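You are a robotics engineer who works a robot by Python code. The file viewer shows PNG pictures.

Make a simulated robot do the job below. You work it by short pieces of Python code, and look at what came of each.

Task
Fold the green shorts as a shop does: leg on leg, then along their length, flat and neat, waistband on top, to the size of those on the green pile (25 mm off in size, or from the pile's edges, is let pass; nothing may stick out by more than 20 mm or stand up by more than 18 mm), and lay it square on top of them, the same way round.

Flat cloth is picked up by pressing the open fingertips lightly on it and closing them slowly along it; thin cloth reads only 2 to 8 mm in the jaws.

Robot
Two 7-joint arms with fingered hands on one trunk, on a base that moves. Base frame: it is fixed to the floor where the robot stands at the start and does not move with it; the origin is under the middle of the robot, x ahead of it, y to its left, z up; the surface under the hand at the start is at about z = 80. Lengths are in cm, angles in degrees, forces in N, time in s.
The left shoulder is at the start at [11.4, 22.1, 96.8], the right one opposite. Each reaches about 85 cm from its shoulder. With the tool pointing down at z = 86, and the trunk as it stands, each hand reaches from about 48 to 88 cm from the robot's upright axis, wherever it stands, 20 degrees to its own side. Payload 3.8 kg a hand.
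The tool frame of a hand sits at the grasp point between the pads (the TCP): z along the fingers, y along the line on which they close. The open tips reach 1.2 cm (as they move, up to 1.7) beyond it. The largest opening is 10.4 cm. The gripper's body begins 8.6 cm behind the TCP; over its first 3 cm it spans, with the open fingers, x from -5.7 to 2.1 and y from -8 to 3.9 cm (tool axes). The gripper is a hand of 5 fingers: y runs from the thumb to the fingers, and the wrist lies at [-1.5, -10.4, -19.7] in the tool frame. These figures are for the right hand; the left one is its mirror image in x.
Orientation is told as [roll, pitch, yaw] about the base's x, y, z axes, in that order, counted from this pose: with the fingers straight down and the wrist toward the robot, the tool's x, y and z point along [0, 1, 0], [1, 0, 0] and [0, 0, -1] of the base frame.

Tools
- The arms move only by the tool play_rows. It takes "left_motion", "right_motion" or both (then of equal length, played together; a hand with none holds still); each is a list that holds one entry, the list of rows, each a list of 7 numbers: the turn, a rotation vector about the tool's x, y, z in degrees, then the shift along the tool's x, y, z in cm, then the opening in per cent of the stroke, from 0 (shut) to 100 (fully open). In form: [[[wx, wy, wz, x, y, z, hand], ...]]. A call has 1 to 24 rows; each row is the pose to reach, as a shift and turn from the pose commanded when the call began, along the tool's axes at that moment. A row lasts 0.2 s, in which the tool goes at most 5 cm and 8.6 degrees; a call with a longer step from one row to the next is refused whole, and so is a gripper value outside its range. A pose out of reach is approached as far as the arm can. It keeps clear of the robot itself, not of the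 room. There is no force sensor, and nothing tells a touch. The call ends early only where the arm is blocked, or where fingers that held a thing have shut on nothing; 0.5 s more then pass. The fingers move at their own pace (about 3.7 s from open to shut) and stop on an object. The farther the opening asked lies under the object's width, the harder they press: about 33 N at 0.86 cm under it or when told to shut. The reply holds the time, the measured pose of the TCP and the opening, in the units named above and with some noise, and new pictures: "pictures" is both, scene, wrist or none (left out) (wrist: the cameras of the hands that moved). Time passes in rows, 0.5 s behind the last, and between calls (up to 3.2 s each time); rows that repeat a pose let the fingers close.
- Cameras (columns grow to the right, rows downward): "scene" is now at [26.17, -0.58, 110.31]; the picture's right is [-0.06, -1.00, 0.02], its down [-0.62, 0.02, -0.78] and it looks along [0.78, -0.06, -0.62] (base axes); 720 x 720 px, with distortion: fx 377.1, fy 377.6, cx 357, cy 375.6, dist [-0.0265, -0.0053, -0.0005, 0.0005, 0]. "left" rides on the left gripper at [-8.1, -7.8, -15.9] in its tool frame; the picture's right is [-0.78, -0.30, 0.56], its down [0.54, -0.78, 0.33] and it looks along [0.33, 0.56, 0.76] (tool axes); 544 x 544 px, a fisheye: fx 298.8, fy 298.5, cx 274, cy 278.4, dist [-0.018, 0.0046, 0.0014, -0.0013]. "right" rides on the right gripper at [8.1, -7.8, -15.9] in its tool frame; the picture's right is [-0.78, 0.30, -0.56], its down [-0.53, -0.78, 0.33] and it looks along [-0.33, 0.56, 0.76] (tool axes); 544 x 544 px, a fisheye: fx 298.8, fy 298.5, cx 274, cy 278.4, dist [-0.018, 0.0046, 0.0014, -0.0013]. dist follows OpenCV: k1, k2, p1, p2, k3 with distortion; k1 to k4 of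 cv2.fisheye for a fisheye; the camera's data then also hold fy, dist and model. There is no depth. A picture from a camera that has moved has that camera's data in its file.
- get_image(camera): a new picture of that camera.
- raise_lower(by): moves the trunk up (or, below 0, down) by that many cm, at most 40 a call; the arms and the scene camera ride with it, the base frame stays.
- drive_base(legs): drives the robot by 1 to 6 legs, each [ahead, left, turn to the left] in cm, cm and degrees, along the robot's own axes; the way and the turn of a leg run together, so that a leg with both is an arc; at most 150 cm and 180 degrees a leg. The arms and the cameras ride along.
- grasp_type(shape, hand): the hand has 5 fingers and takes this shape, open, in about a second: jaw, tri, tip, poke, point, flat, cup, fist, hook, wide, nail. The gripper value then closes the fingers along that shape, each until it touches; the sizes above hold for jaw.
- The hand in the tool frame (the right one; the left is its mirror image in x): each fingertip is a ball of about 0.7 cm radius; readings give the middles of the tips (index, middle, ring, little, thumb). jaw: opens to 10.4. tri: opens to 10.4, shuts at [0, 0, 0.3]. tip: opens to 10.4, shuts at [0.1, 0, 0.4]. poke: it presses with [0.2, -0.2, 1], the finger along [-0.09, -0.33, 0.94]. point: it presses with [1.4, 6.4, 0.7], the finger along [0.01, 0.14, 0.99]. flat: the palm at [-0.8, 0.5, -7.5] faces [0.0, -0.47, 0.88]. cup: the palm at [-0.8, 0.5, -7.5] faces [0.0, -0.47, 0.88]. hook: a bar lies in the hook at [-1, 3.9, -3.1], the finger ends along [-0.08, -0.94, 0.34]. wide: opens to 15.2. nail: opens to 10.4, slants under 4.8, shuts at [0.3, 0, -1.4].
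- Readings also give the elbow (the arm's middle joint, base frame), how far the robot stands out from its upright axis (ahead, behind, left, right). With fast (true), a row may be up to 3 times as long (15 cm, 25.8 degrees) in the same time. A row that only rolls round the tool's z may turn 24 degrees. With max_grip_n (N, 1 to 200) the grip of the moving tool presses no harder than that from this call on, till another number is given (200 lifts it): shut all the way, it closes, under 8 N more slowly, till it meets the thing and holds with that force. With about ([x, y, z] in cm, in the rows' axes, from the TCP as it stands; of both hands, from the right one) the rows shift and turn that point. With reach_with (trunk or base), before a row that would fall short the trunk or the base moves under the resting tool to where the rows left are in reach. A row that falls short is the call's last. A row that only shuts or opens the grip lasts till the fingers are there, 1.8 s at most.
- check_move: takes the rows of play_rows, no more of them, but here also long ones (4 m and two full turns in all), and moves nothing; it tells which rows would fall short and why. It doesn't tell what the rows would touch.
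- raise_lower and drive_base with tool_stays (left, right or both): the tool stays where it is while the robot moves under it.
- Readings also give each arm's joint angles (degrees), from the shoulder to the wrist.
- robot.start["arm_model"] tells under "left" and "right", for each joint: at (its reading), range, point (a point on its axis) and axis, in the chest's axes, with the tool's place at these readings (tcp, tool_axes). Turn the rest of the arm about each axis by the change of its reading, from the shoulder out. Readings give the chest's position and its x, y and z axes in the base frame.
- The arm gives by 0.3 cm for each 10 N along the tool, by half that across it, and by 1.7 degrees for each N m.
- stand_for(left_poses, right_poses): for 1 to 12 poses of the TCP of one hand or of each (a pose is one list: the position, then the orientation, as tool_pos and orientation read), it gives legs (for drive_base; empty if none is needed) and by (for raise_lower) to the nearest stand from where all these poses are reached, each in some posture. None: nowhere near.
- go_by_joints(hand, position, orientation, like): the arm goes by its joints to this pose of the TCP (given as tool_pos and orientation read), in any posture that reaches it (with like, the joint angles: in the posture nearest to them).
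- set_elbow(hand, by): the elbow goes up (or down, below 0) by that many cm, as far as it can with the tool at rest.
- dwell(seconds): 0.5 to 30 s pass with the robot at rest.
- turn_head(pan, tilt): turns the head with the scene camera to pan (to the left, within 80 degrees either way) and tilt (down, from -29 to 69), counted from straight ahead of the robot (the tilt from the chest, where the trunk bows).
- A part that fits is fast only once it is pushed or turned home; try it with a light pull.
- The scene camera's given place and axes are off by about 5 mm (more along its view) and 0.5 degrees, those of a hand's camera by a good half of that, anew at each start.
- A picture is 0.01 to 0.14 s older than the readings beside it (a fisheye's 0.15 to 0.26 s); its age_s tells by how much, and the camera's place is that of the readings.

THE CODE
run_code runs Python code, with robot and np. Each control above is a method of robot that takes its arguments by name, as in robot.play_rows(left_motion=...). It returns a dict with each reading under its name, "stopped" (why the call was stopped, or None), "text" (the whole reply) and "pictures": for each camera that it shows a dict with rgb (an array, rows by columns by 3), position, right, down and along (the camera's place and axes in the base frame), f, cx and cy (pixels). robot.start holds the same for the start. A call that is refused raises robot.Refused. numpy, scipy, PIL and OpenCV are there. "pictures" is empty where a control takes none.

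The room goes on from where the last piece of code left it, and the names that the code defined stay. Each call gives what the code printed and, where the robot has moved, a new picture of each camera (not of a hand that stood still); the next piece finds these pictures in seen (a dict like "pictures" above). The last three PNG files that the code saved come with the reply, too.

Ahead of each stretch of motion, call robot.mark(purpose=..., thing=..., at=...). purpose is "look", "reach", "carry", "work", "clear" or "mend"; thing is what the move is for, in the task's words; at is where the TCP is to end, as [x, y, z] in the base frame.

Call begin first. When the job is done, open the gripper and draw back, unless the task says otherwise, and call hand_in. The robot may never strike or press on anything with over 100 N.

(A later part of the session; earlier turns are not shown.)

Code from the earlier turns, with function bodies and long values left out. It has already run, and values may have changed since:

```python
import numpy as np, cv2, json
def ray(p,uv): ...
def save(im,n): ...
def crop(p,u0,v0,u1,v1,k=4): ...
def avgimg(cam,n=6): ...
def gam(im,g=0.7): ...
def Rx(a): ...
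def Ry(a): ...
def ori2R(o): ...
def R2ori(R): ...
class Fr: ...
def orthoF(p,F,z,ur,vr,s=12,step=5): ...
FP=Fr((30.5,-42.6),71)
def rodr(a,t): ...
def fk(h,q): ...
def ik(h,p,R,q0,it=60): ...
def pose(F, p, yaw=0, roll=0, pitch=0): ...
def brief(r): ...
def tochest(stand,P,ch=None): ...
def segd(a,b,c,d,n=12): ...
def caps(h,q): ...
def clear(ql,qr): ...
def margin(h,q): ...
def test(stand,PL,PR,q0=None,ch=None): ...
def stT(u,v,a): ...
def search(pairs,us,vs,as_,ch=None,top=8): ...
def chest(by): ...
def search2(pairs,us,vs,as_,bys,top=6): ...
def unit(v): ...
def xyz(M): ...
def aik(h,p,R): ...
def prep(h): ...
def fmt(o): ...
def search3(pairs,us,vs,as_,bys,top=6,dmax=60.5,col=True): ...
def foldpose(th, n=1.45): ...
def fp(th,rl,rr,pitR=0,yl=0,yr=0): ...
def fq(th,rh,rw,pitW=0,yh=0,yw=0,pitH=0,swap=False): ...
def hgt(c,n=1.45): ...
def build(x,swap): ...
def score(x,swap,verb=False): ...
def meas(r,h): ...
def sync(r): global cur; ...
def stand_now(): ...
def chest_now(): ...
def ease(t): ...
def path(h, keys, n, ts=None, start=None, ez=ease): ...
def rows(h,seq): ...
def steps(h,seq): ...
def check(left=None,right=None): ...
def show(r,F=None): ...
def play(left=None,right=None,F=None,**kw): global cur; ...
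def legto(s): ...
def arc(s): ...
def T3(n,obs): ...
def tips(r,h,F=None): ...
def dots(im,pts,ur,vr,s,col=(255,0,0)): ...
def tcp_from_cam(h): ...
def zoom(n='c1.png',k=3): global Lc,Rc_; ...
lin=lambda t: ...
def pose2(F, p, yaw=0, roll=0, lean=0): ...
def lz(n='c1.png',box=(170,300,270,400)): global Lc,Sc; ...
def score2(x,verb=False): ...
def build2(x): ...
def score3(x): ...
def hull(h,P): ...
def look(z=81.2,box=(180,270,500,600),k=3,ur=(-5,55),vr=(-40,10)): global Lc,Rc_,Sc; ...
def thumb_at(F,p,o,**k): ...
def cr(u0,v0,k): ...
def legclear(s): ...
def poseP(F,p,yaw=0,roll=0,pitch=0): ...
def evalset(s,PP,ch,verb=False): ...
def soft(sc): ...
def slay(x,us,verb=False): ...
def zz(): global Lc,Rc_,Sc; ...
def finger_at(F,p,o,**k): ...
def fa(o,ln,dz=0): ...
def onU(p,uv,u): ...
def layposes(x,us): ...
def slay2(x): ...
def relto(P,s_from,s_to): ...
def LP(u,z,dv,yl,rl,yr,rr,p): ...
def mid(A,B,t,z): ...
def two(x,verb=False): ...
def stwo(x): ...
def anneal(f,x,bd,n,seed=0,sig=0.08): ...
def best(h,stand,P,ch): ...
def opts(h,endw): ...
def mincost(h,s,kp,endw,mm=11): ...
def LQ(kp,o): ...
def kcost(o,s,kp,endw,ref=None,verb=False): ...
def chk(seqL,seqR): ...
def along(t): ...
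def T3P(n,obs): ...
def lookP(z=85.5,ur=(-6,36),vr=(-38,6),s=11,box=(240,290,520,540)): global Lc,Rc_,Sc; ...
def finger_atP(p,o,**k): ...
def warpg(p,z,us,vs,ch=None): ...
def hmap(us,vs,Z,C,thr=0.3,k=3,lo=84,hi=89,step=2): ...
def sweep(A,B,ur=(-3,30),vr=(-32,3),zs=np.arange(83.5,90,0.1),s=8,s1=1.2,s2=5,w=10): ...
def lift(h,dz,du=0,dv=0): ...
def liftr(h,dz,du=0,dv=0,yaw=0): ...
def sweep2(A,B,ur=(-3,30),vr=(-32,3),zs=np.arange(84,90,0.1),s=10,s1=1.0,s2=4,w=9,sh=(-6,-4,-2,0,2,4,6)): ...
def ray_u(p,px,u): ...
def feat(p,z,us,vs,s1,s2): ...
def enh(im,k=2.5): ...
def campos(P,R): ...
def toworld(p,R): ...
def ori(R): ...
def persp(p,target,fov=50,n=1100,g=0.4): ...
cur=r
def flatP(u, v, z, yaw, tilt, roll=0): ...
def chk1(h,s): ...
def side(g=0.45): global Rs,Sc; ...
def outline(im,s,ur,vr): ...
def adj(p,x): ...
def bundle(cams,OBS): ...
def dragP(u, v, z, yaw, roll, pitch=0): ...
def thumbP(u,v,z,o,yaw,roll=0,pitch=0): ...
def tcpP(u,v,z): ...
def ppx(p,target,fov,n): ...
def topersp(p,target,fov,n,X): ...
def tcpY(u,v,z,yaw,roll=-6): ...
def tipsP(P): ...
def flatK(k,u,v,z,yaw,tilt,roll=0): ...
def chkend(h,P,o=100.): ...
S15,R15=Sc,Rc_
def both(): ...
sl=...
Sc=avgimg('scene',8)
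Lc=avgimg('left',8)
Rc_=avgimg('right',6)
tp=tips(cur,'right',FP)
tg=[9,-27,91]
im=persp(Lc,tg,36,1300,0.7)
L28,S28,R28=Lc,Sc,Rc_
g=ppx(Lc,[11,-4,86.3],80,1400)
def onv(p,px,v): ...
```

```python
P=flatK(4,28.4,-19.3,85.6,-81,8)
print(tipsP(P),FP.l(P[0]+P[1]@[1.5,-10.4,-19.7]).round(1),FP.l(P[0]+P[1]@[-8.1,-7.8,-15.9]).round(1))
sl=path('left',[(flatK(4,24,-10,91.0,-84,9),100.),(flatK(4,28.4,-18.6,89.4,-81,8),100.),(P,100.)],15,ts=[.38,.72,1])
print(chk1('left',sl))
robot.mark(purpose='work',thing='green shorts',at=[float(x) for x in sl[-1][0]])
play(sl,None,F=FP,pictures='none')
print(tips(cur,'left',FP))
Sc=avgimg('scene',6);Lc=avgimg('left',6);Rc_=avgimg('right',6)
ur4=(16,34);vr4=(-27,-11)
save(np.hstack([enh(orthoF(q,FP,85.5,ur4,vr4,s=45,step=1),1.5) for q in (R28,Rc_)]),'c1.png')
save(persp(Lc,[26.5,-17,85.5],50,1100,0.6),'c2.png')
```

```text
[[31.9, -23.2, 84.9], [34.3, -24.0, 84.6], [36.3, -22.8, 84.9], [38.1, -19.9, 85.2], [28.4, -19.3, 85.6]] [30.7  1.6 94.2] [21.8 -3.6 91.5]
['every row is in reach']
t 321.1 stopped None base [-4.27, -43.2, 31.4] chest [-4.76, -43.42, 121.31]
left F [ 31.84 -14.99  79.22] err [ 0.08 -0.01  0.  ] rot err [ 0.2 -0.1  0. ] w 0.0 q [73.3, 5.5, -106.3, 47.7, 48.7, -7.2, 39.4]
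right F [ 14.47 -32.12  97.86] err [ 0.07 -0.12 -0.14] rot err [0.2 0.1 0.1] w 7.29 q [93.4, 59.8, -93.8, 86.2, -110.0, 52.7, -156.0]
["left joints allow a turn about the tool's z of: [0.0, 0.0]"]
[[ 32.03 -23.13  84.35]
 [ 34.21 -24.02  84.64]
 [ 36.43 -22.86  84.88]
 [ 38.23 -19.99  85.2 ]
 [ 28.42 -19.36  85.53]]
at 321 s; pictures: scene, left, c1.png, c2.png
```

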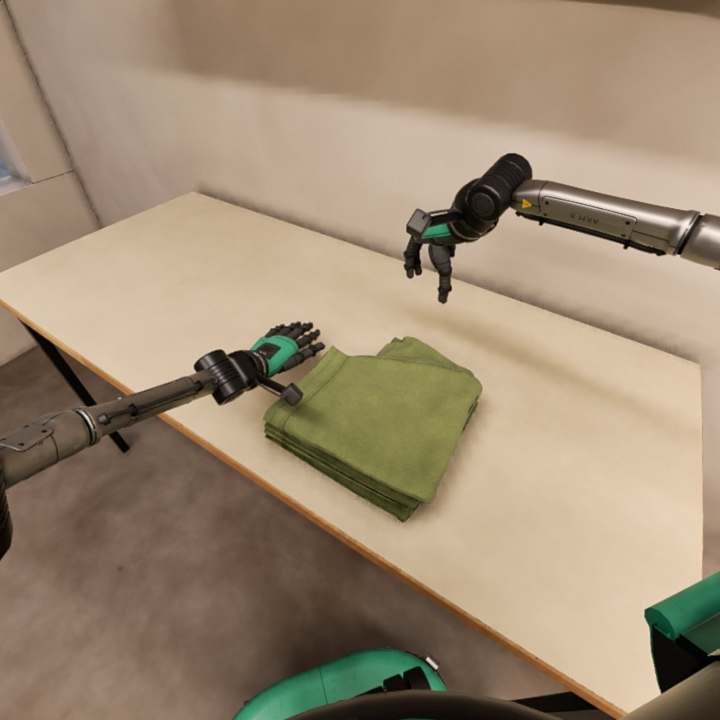

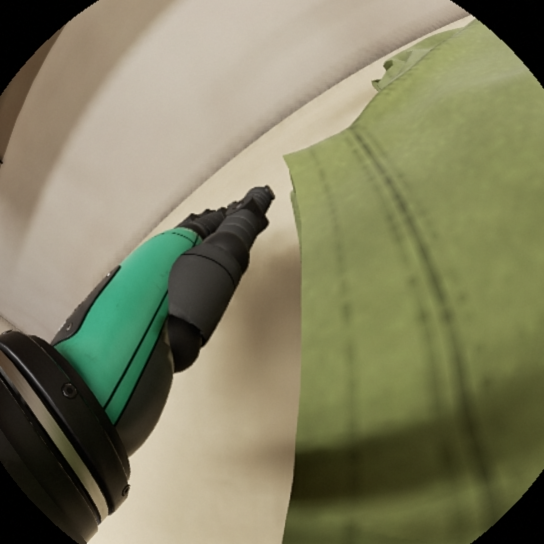

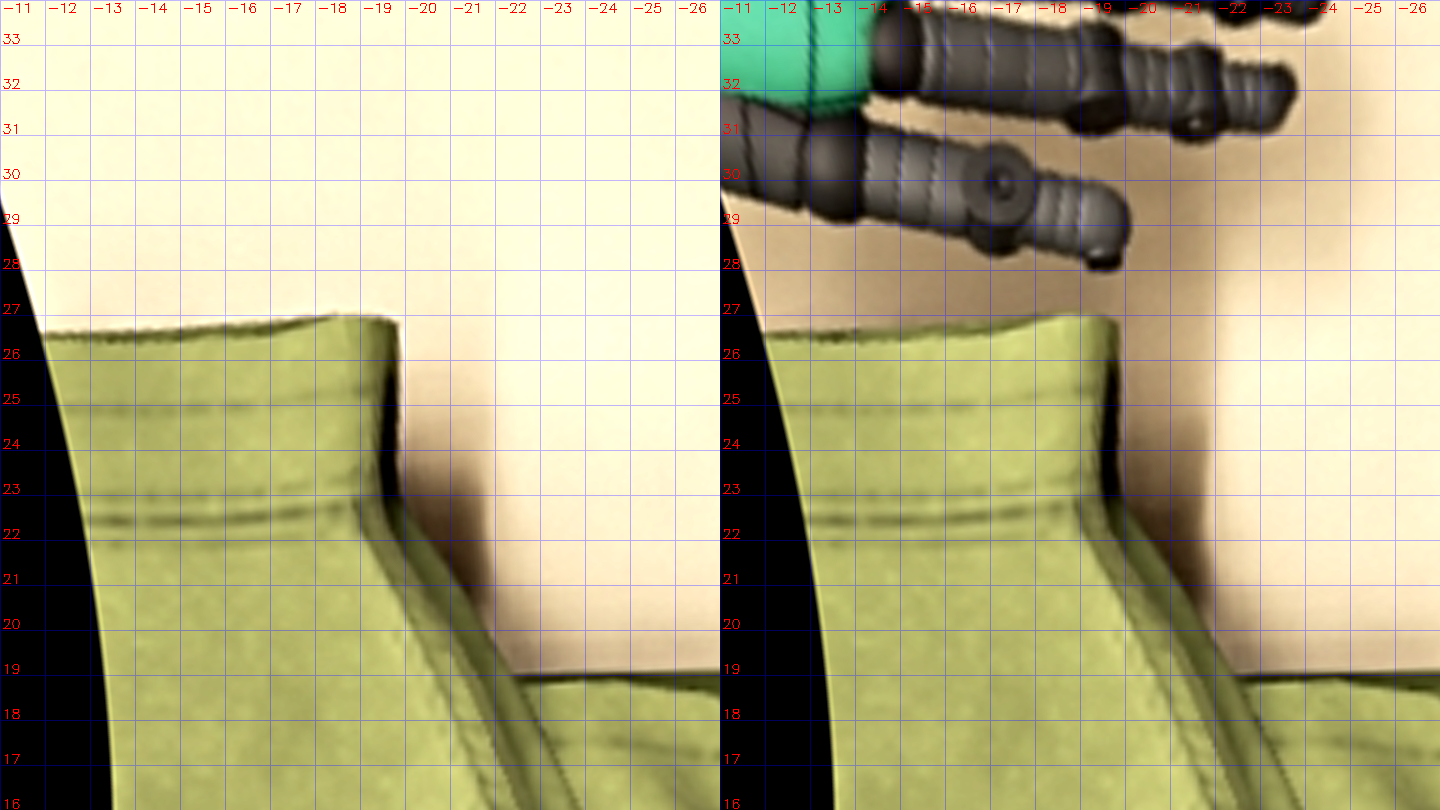

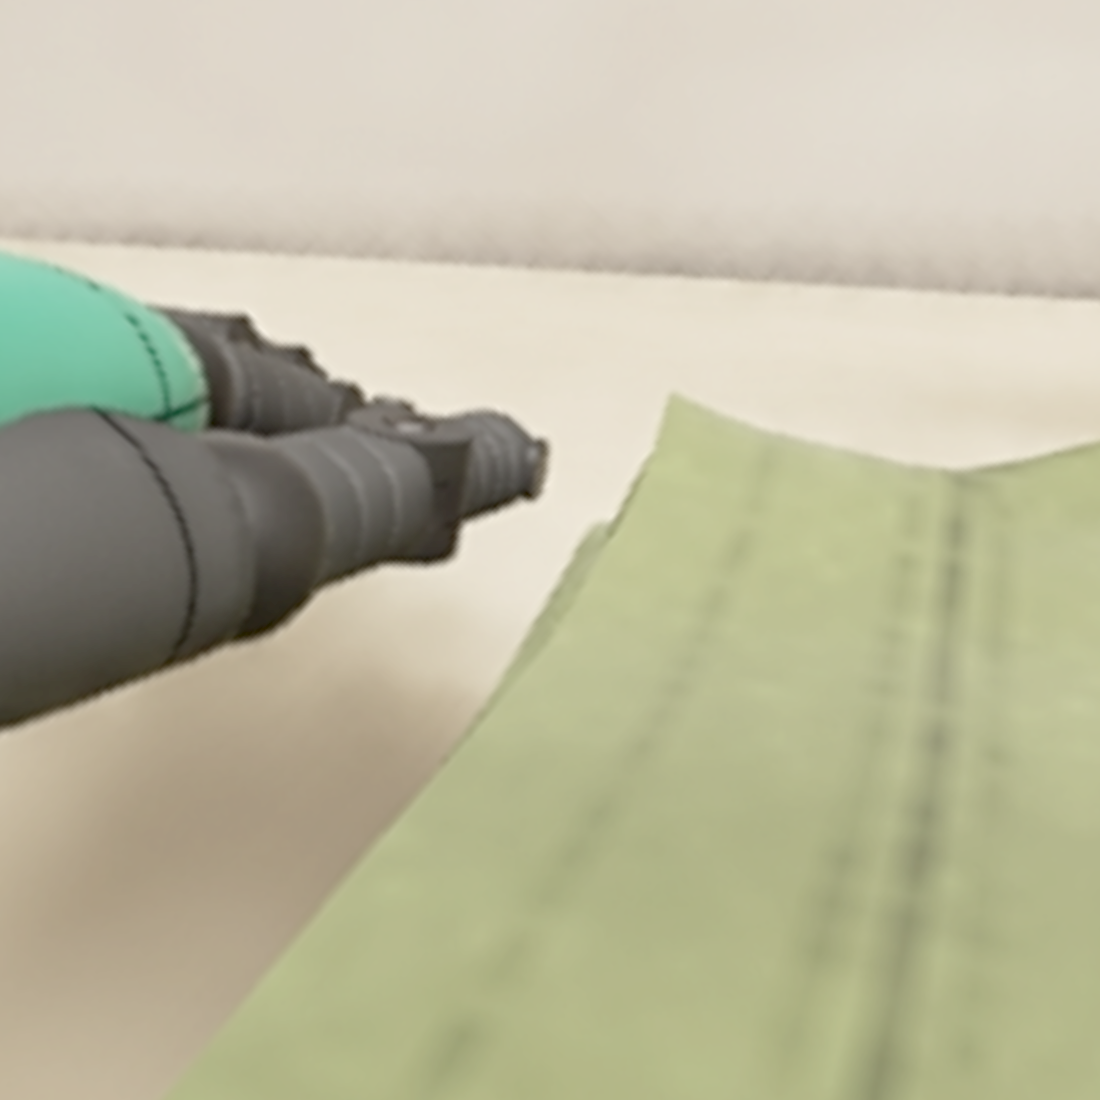

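```python
L29,R29,S29=Lc,Rc_,Sc
tg=[26.8,-18.8,85.6]
a=enh(persp(Lc,tg,20,800,0.7),1.5);b=enh(persp(Rc_,tg,12,800,0.9),1.5);c=enh(persp(Sc,tg,6,800,0.8),1.5)
save(np.hstack([a,b]),'c1.png');save(c,'c2.png')
print(FP.l(np.array(Lc['position'])))
```

```text
[21.84724638 -3.64586419 91.55      ]
at 321 s; pictures: c1.png, c2.png
```

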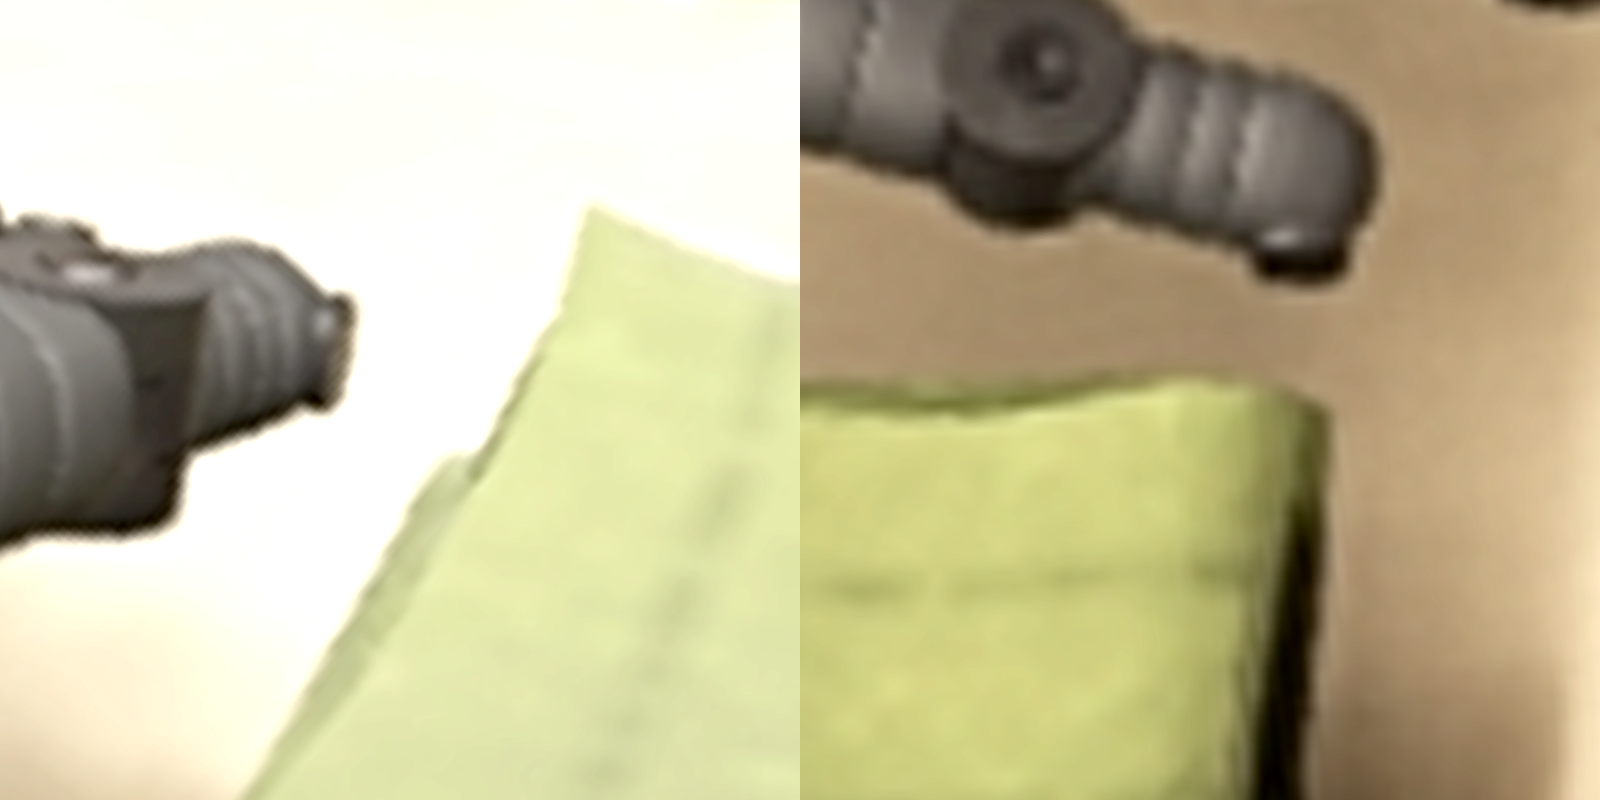

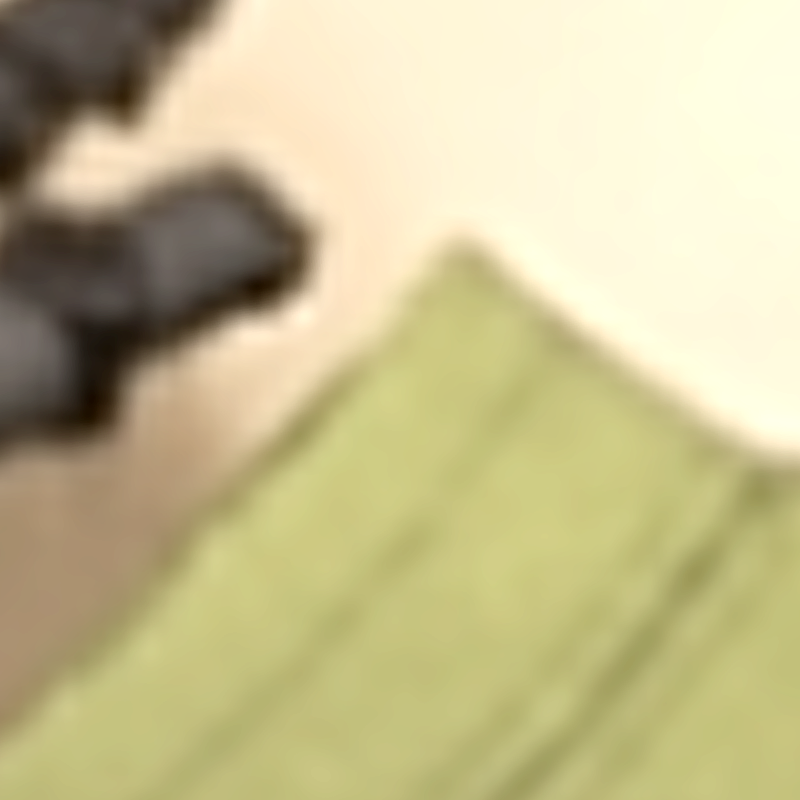

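```python
ga=ppx(Lc,tg,20,800);gb=ppx(Rc_,tg,12,800);gs=ppx(Sc,tg,6,800)
T3P('knob',[(Lc,ga(340,352)),(Rc_,gb(500,262))])
T3P('thumb centre',[(Lc,ga(255,325)),(Rc_,gb(505,160))])
T3P('top corner',[(Lc,ga(594,205)),(Rc_,gb(455,378))])
T3P('top corner S',[(Lc,ga(594,205)),(Rc_,gb(455,378)),(Sc,gs(462,237))])
T3P('inner corner',[(Lc,ga(455,456)),(Rc_,gb(520,400))])
T3P('inner corner b',[(Lc,ga(455,456)),(Rc_,gb(440,380))])
T3P('inner corner c',[(Lc,ga(410,510)),(Rc_,gb(330,380))])
```

```text
knob [ 27.76 -19.56  85.75] [0.24, 0.24]
thumb centre [ 28.54 -19.56  85.93] [0.31, 0.31]
top corner [ 25.79 -19.3   87.25] [0.35, 0.35]
top corner S [ 25.98 -19.26  87.36] [0.58, 0.13, 0.46]
inner corner [ 26.91 -19.79  84.9 ] [0.28, 0.28]
inner corner b [ 26.79 -19.13  85.21] [0.37, 0.37]
inner corner c [ 26.83 -18.23  85.1 ] [0.32, 0.32]
at 321 s; pictures: none, as the robot has not moved
```

```python
sl=path('left',[(flatK(4,28.1,-19.2,84.9,-79,11),100.),(flatK(4,26.75,-19.1,84.85,-79,11),100.)],9,ts=[.42,1])
print(chk1('left',sl),tipsP(sl[-1]),FP.l(sl[-1][0]+sl[-1][1]@[-8.1,-7.8,-15.9]).round(1))
robot.mark(purpose='work',thing='green shorts',at=[float(x) for x in sl[-1][0]])
play(sl,None,F=FP,pictures='none')
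print(tips(cur,'left',FP))
Sc=avgimg('scene',6);Lc=avgimg('left',6);Rc_=avgimg('right',6)
save(np.hstack([enh(orthoF(q,FP,85.5,ur4,vr4,s=45,step=1),1.5) for q in (R29,Rc_)]),'c1.png')
save(persp(Lc,[26.5,-17,85.5],50,1100,0.6),'c2.png')
```

```text
['every row is in reach'] [[30.3, -22.9, 83.9], [32.8, -23.5, 83.6], [34.8, -22.3, 83.9], [36.5, -19.3, 84.4], [26.8, -19.1, 84.8]] [19.6 -4.  91.6]
t 323.3 stopped None base [-4.27, -43.2, 31.4] chest [-4.77, -43.41, 121.31]
left F [ 29.83 -14.36  78.73] err [-0.07 -0.02  0.06] rot err [-0.1  0.1  0.3] w 0.0 q [70.1, 7.0, -99.5, 53.2, 38.8, -15.8, 44.1]
right F [ 14.48 -32.1   97.87] err [ 0.08 -0.1  -0.13] rot err [0.2 0.1 0.1] w 7.29 q [93.4, 59.8, -93.8, 86.2, -110.0, 52.7, -156.0]
["left joints allow a turn about the tool's z of: [0.0, -80.0]"]
[[ 30.39 -22.71  83.48]
 [ 32.62 -23.53  83.7 ]
 [ 34.79 -22.3   83.97]
 [ 36.48 -19.37  84.41]
 [ 26.65 -19.14  84.86]]
at 323 s; pictures: scene, left, c1.png, c2.png
```

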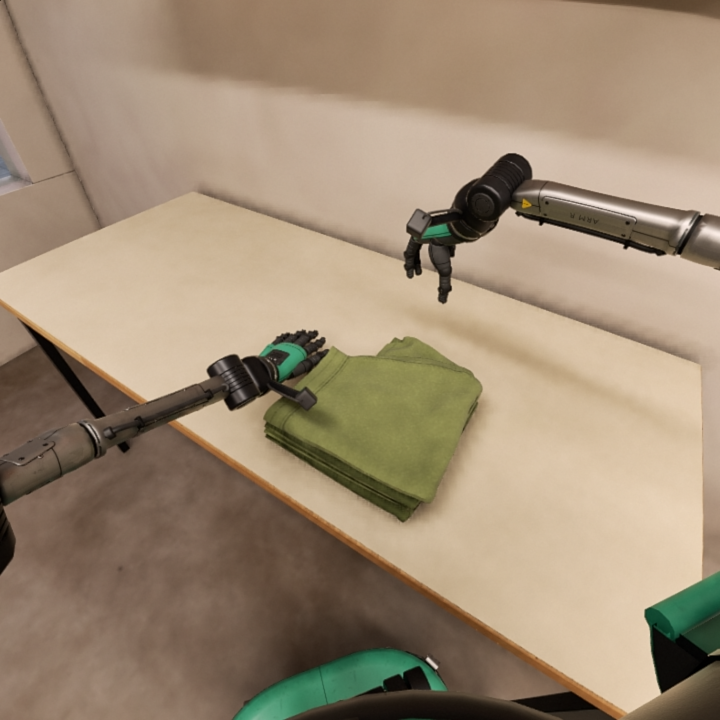

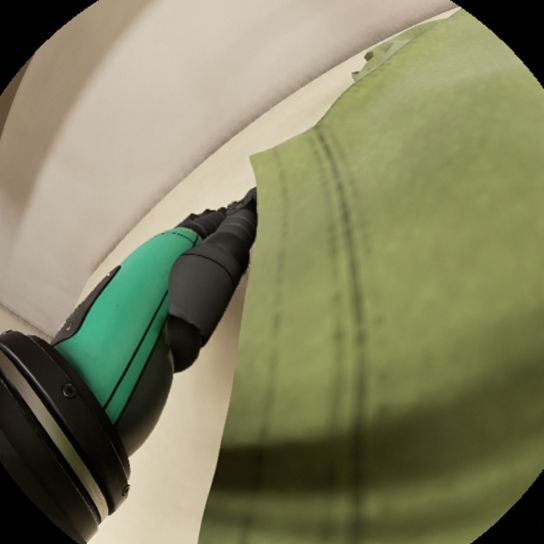

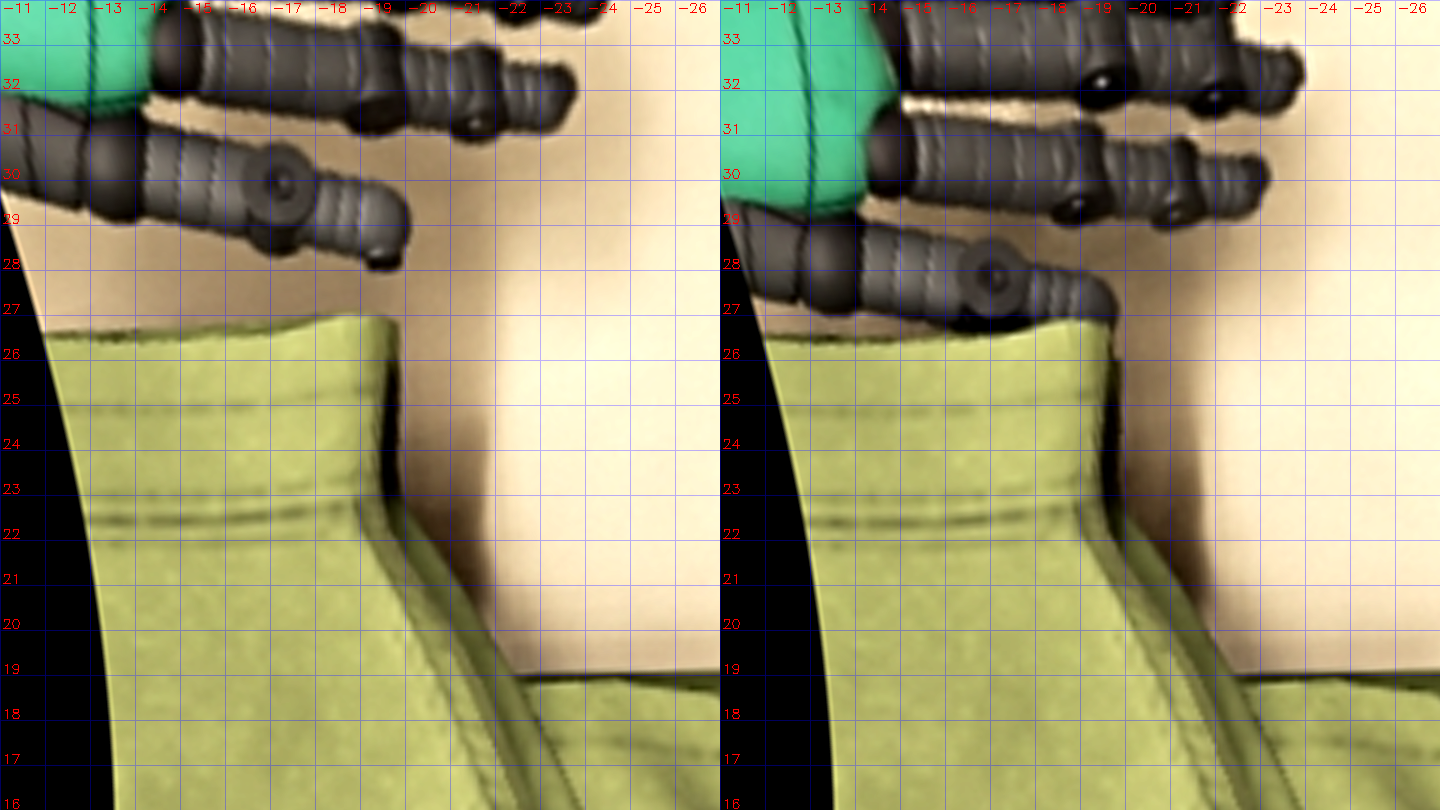

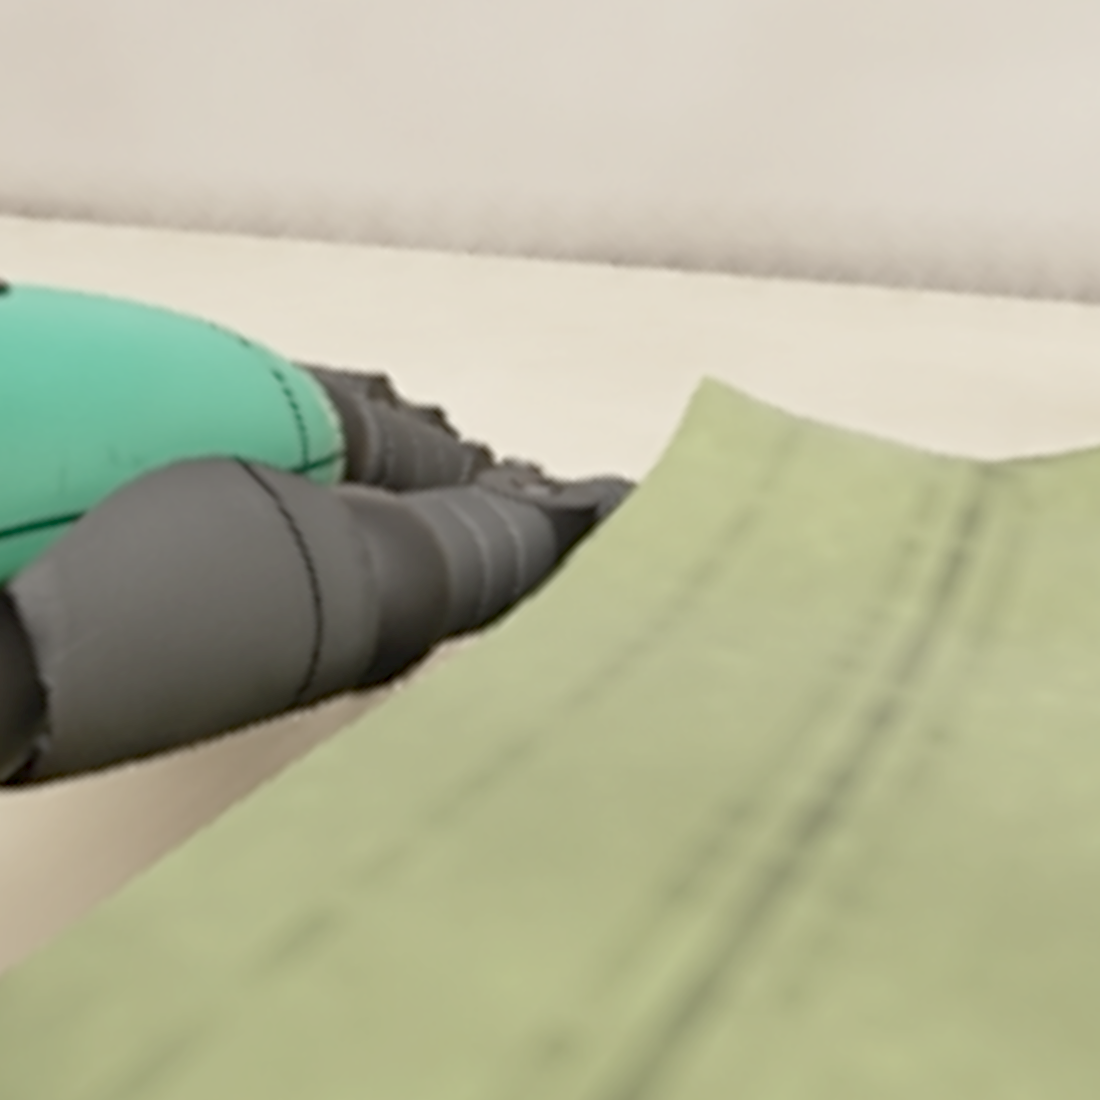

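```python
sl=path('left',[(flatK(4,26.45,-19.1,84.87,-79,11),100.)],2)
sl+=path('left',[(flatK(4,27.8,-19.0,85.6,-79,11),100.),(flatK(4,27.4,-18.9,88.6,-79,11,5),100.),(flatK(4,25.1,-18.9,88.6,-79,11,10),100.),(flatK(4,24.7,-18.9,85.3,-79,11,10),100.)],17,ts=[.2,.45,.67,1],start=((sl[-1][0],sl[-1][1]),100.))
sl+=[sl[-1]]*4
print(chk1('left',sl),tipsP(sl[-1]),FP.l(sl[-1][0]+sl[-1][1]@[-8.1,-7.8,-15.9]).round(1))
```

```text
['every row is in reach'] [[28.6, -22.5, 84.9], [31.1, -23.0, 84.9], [32.9, -21.6, 85.6], [34.4, -18.6, 86.4], [24.7, -18.9, 85.3]] [15.8 -4.4 91.2]
at 323 s; pictures: scene
```

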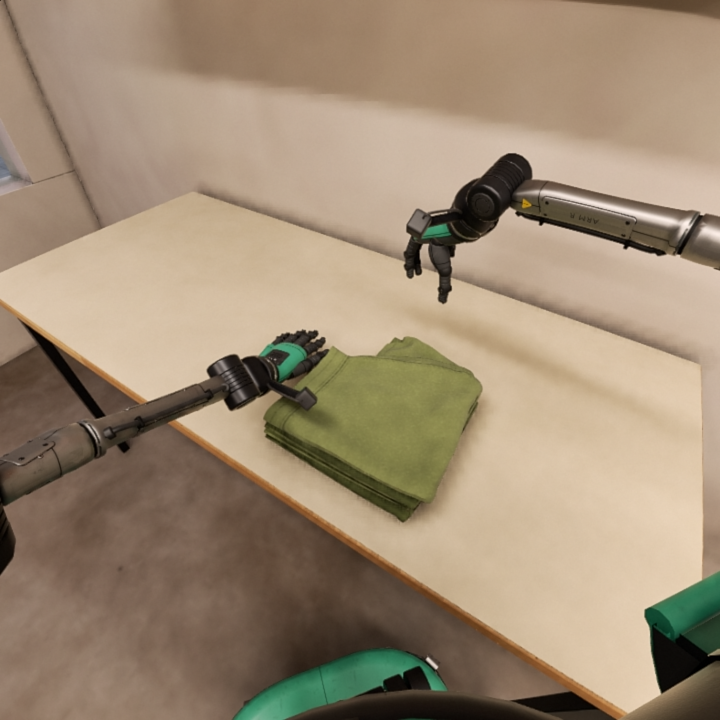

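```python
sl=path('left',[(flatK(4,26.45,-19.1,84.87,-79,11),100.)],2)
sl+=path('left',[(flatK(4,27.8,-19.0,85.6,-79,11),100.),(flatK(4,27.4,-18.9,88.6,-79,13,5),100.),(flatK(4,25.1,-18.9,88.6,-79,14,10),100.),(flatK(4,24.7,-18.9,85.3,-79,14,10),100.)],17,ts=[.2,.45,.67,1],start=((sl[-1][0],sl[-1][1]),100.))
sl+=[sl[-1]]*4
print(chk1('left',sl))
robot.mark(purpose='work',thing='green shorts',at=[float(x) for x in sl[-1][0]])
play(sl,None,F=FP,pictures='none')
print(tips(cur,'left',FP))
Sc=avgimg('scene',6);Lc=avgimg('left',6);Rc_=avgimg('right',6)
save(np.hstack([enh(orthoF(q,FP,85.5,ur4,vr4,s=45,step=1),1.5) for q in (R29,Rc_)]),'c1.png')
save(persp(Lc,[22,-18,85.5],70,1100,0.6),'c2.png')
```

```text
['every row is in reach']
t 328.4 stopped None base [-4.26, -43.2, 31.4] chest [-4.86, -43.49, 121.32]
left F [ 28.33 -13.66  80.6 ] err [-0.17 -0.16  0.52] rot err [-1.   0.5  0.1] w 0.0 q [71.5, 7.9, -98.9, 63.5, 23.3, -31.5, 54.6]
right F [ 14.42 -32.05  97.93] err [ 0.02 -0.05 -0.07] rot err [0.1 0.  0.1] w 7.29 q [93.4, 59.8, -93.8, 86.1, -110.0, 52.6, -156.0]
["left joints allow a turn about the tool's z of: [10.0, -70.0]"]
[[ 28.61 -22.3   84.83]
 [ 30.82 -23.05  85.33]
 [ 32.87 -21.75  85.99]
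 [ 34.33 -18.79  86.86]
 [ 24.62 -18.89  86.06]]
at 328 s; pictures: scene, left, c1.png, c2.png
```

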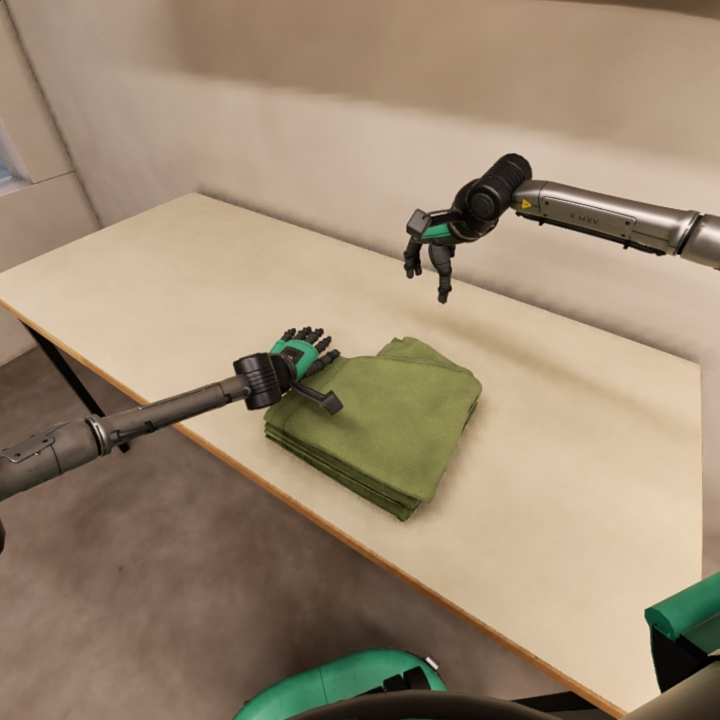

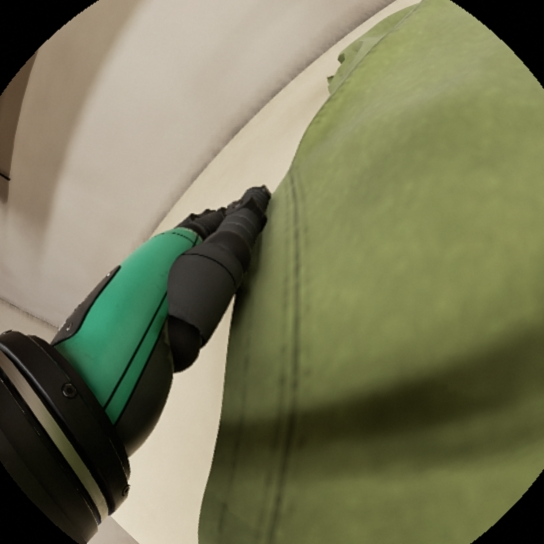

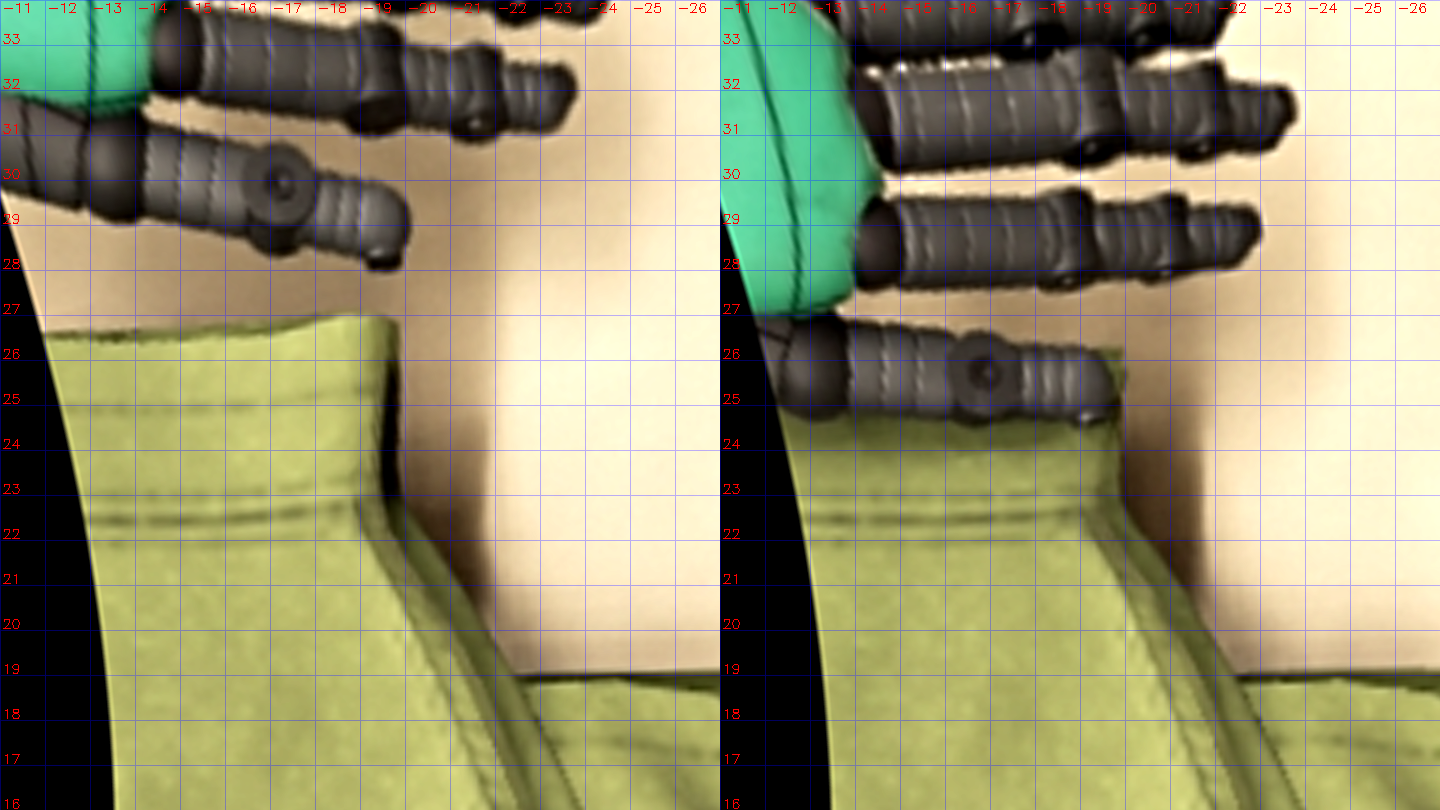

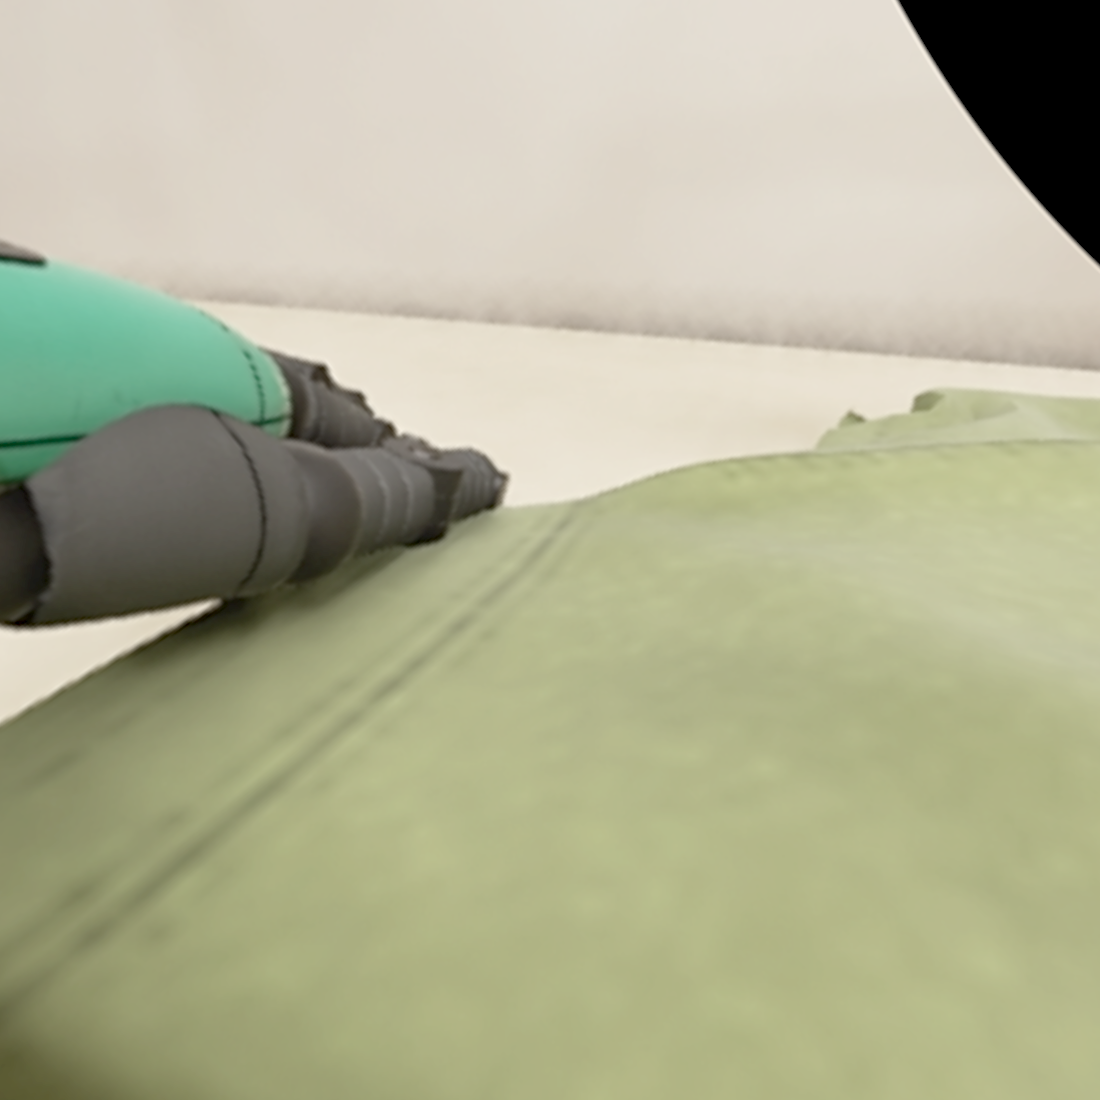

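```python
sl=path('left',[(flatK(4,25.0,-18.6,89.5,-79,14,9),100.),(flatP(34,-15,96,-73,13,4),100.),(flatP(36,-6,103,-66,12),100.)],17,ts=[.27,.62,1])
print(chk1('left',sl))
robot.mark(purpose='clear',thing='green shorts',at=[float(x) for x in sl[-1][0]])
play(sl,None,F=FP,pictures='none')
Sc=avgimg('scene',8);Lc=avgimg('left',8);Rc_=avgimg('right',8)
both()
save(gam(crop(Sc,240,290,520,540,4),0.65),'c2.png')
save(persp(Lc,[13,-14,85.5],70,1300,0.7),'c3.png');print(FP.l(np.array(Lc['position'])))
```

```text
['every row is in reach']
t 332.4 stopped None base [-4.27, -43.2, 31.4] chest [-4.73, -43.43, 121.25]
left F [31.08  2.37 98.26] err [-0.01 -0.02  0.03] rot err [ 0.  -0.1 -0.1] w 0.0 q [85.6, 47.8, -91.6, 116.7, 36.3, -50.8, 61.1]
right F [ 14.47 -32.12  97.87] err [ 0.07 -0.12 -0.13] rot err [0.2 0.1 0.1] w 7.29 q [93.4, 59.8, -93.8, 86.2, -110.0, 52.7, -156.0]
["left joints allow a turn about the tool's z of: [30.0, -130.0]"]
[ 18.86010049  10.00535405 111.43      ]
at 332 s; pictures: scene, left, c1.png, c2.png, c3.png
```

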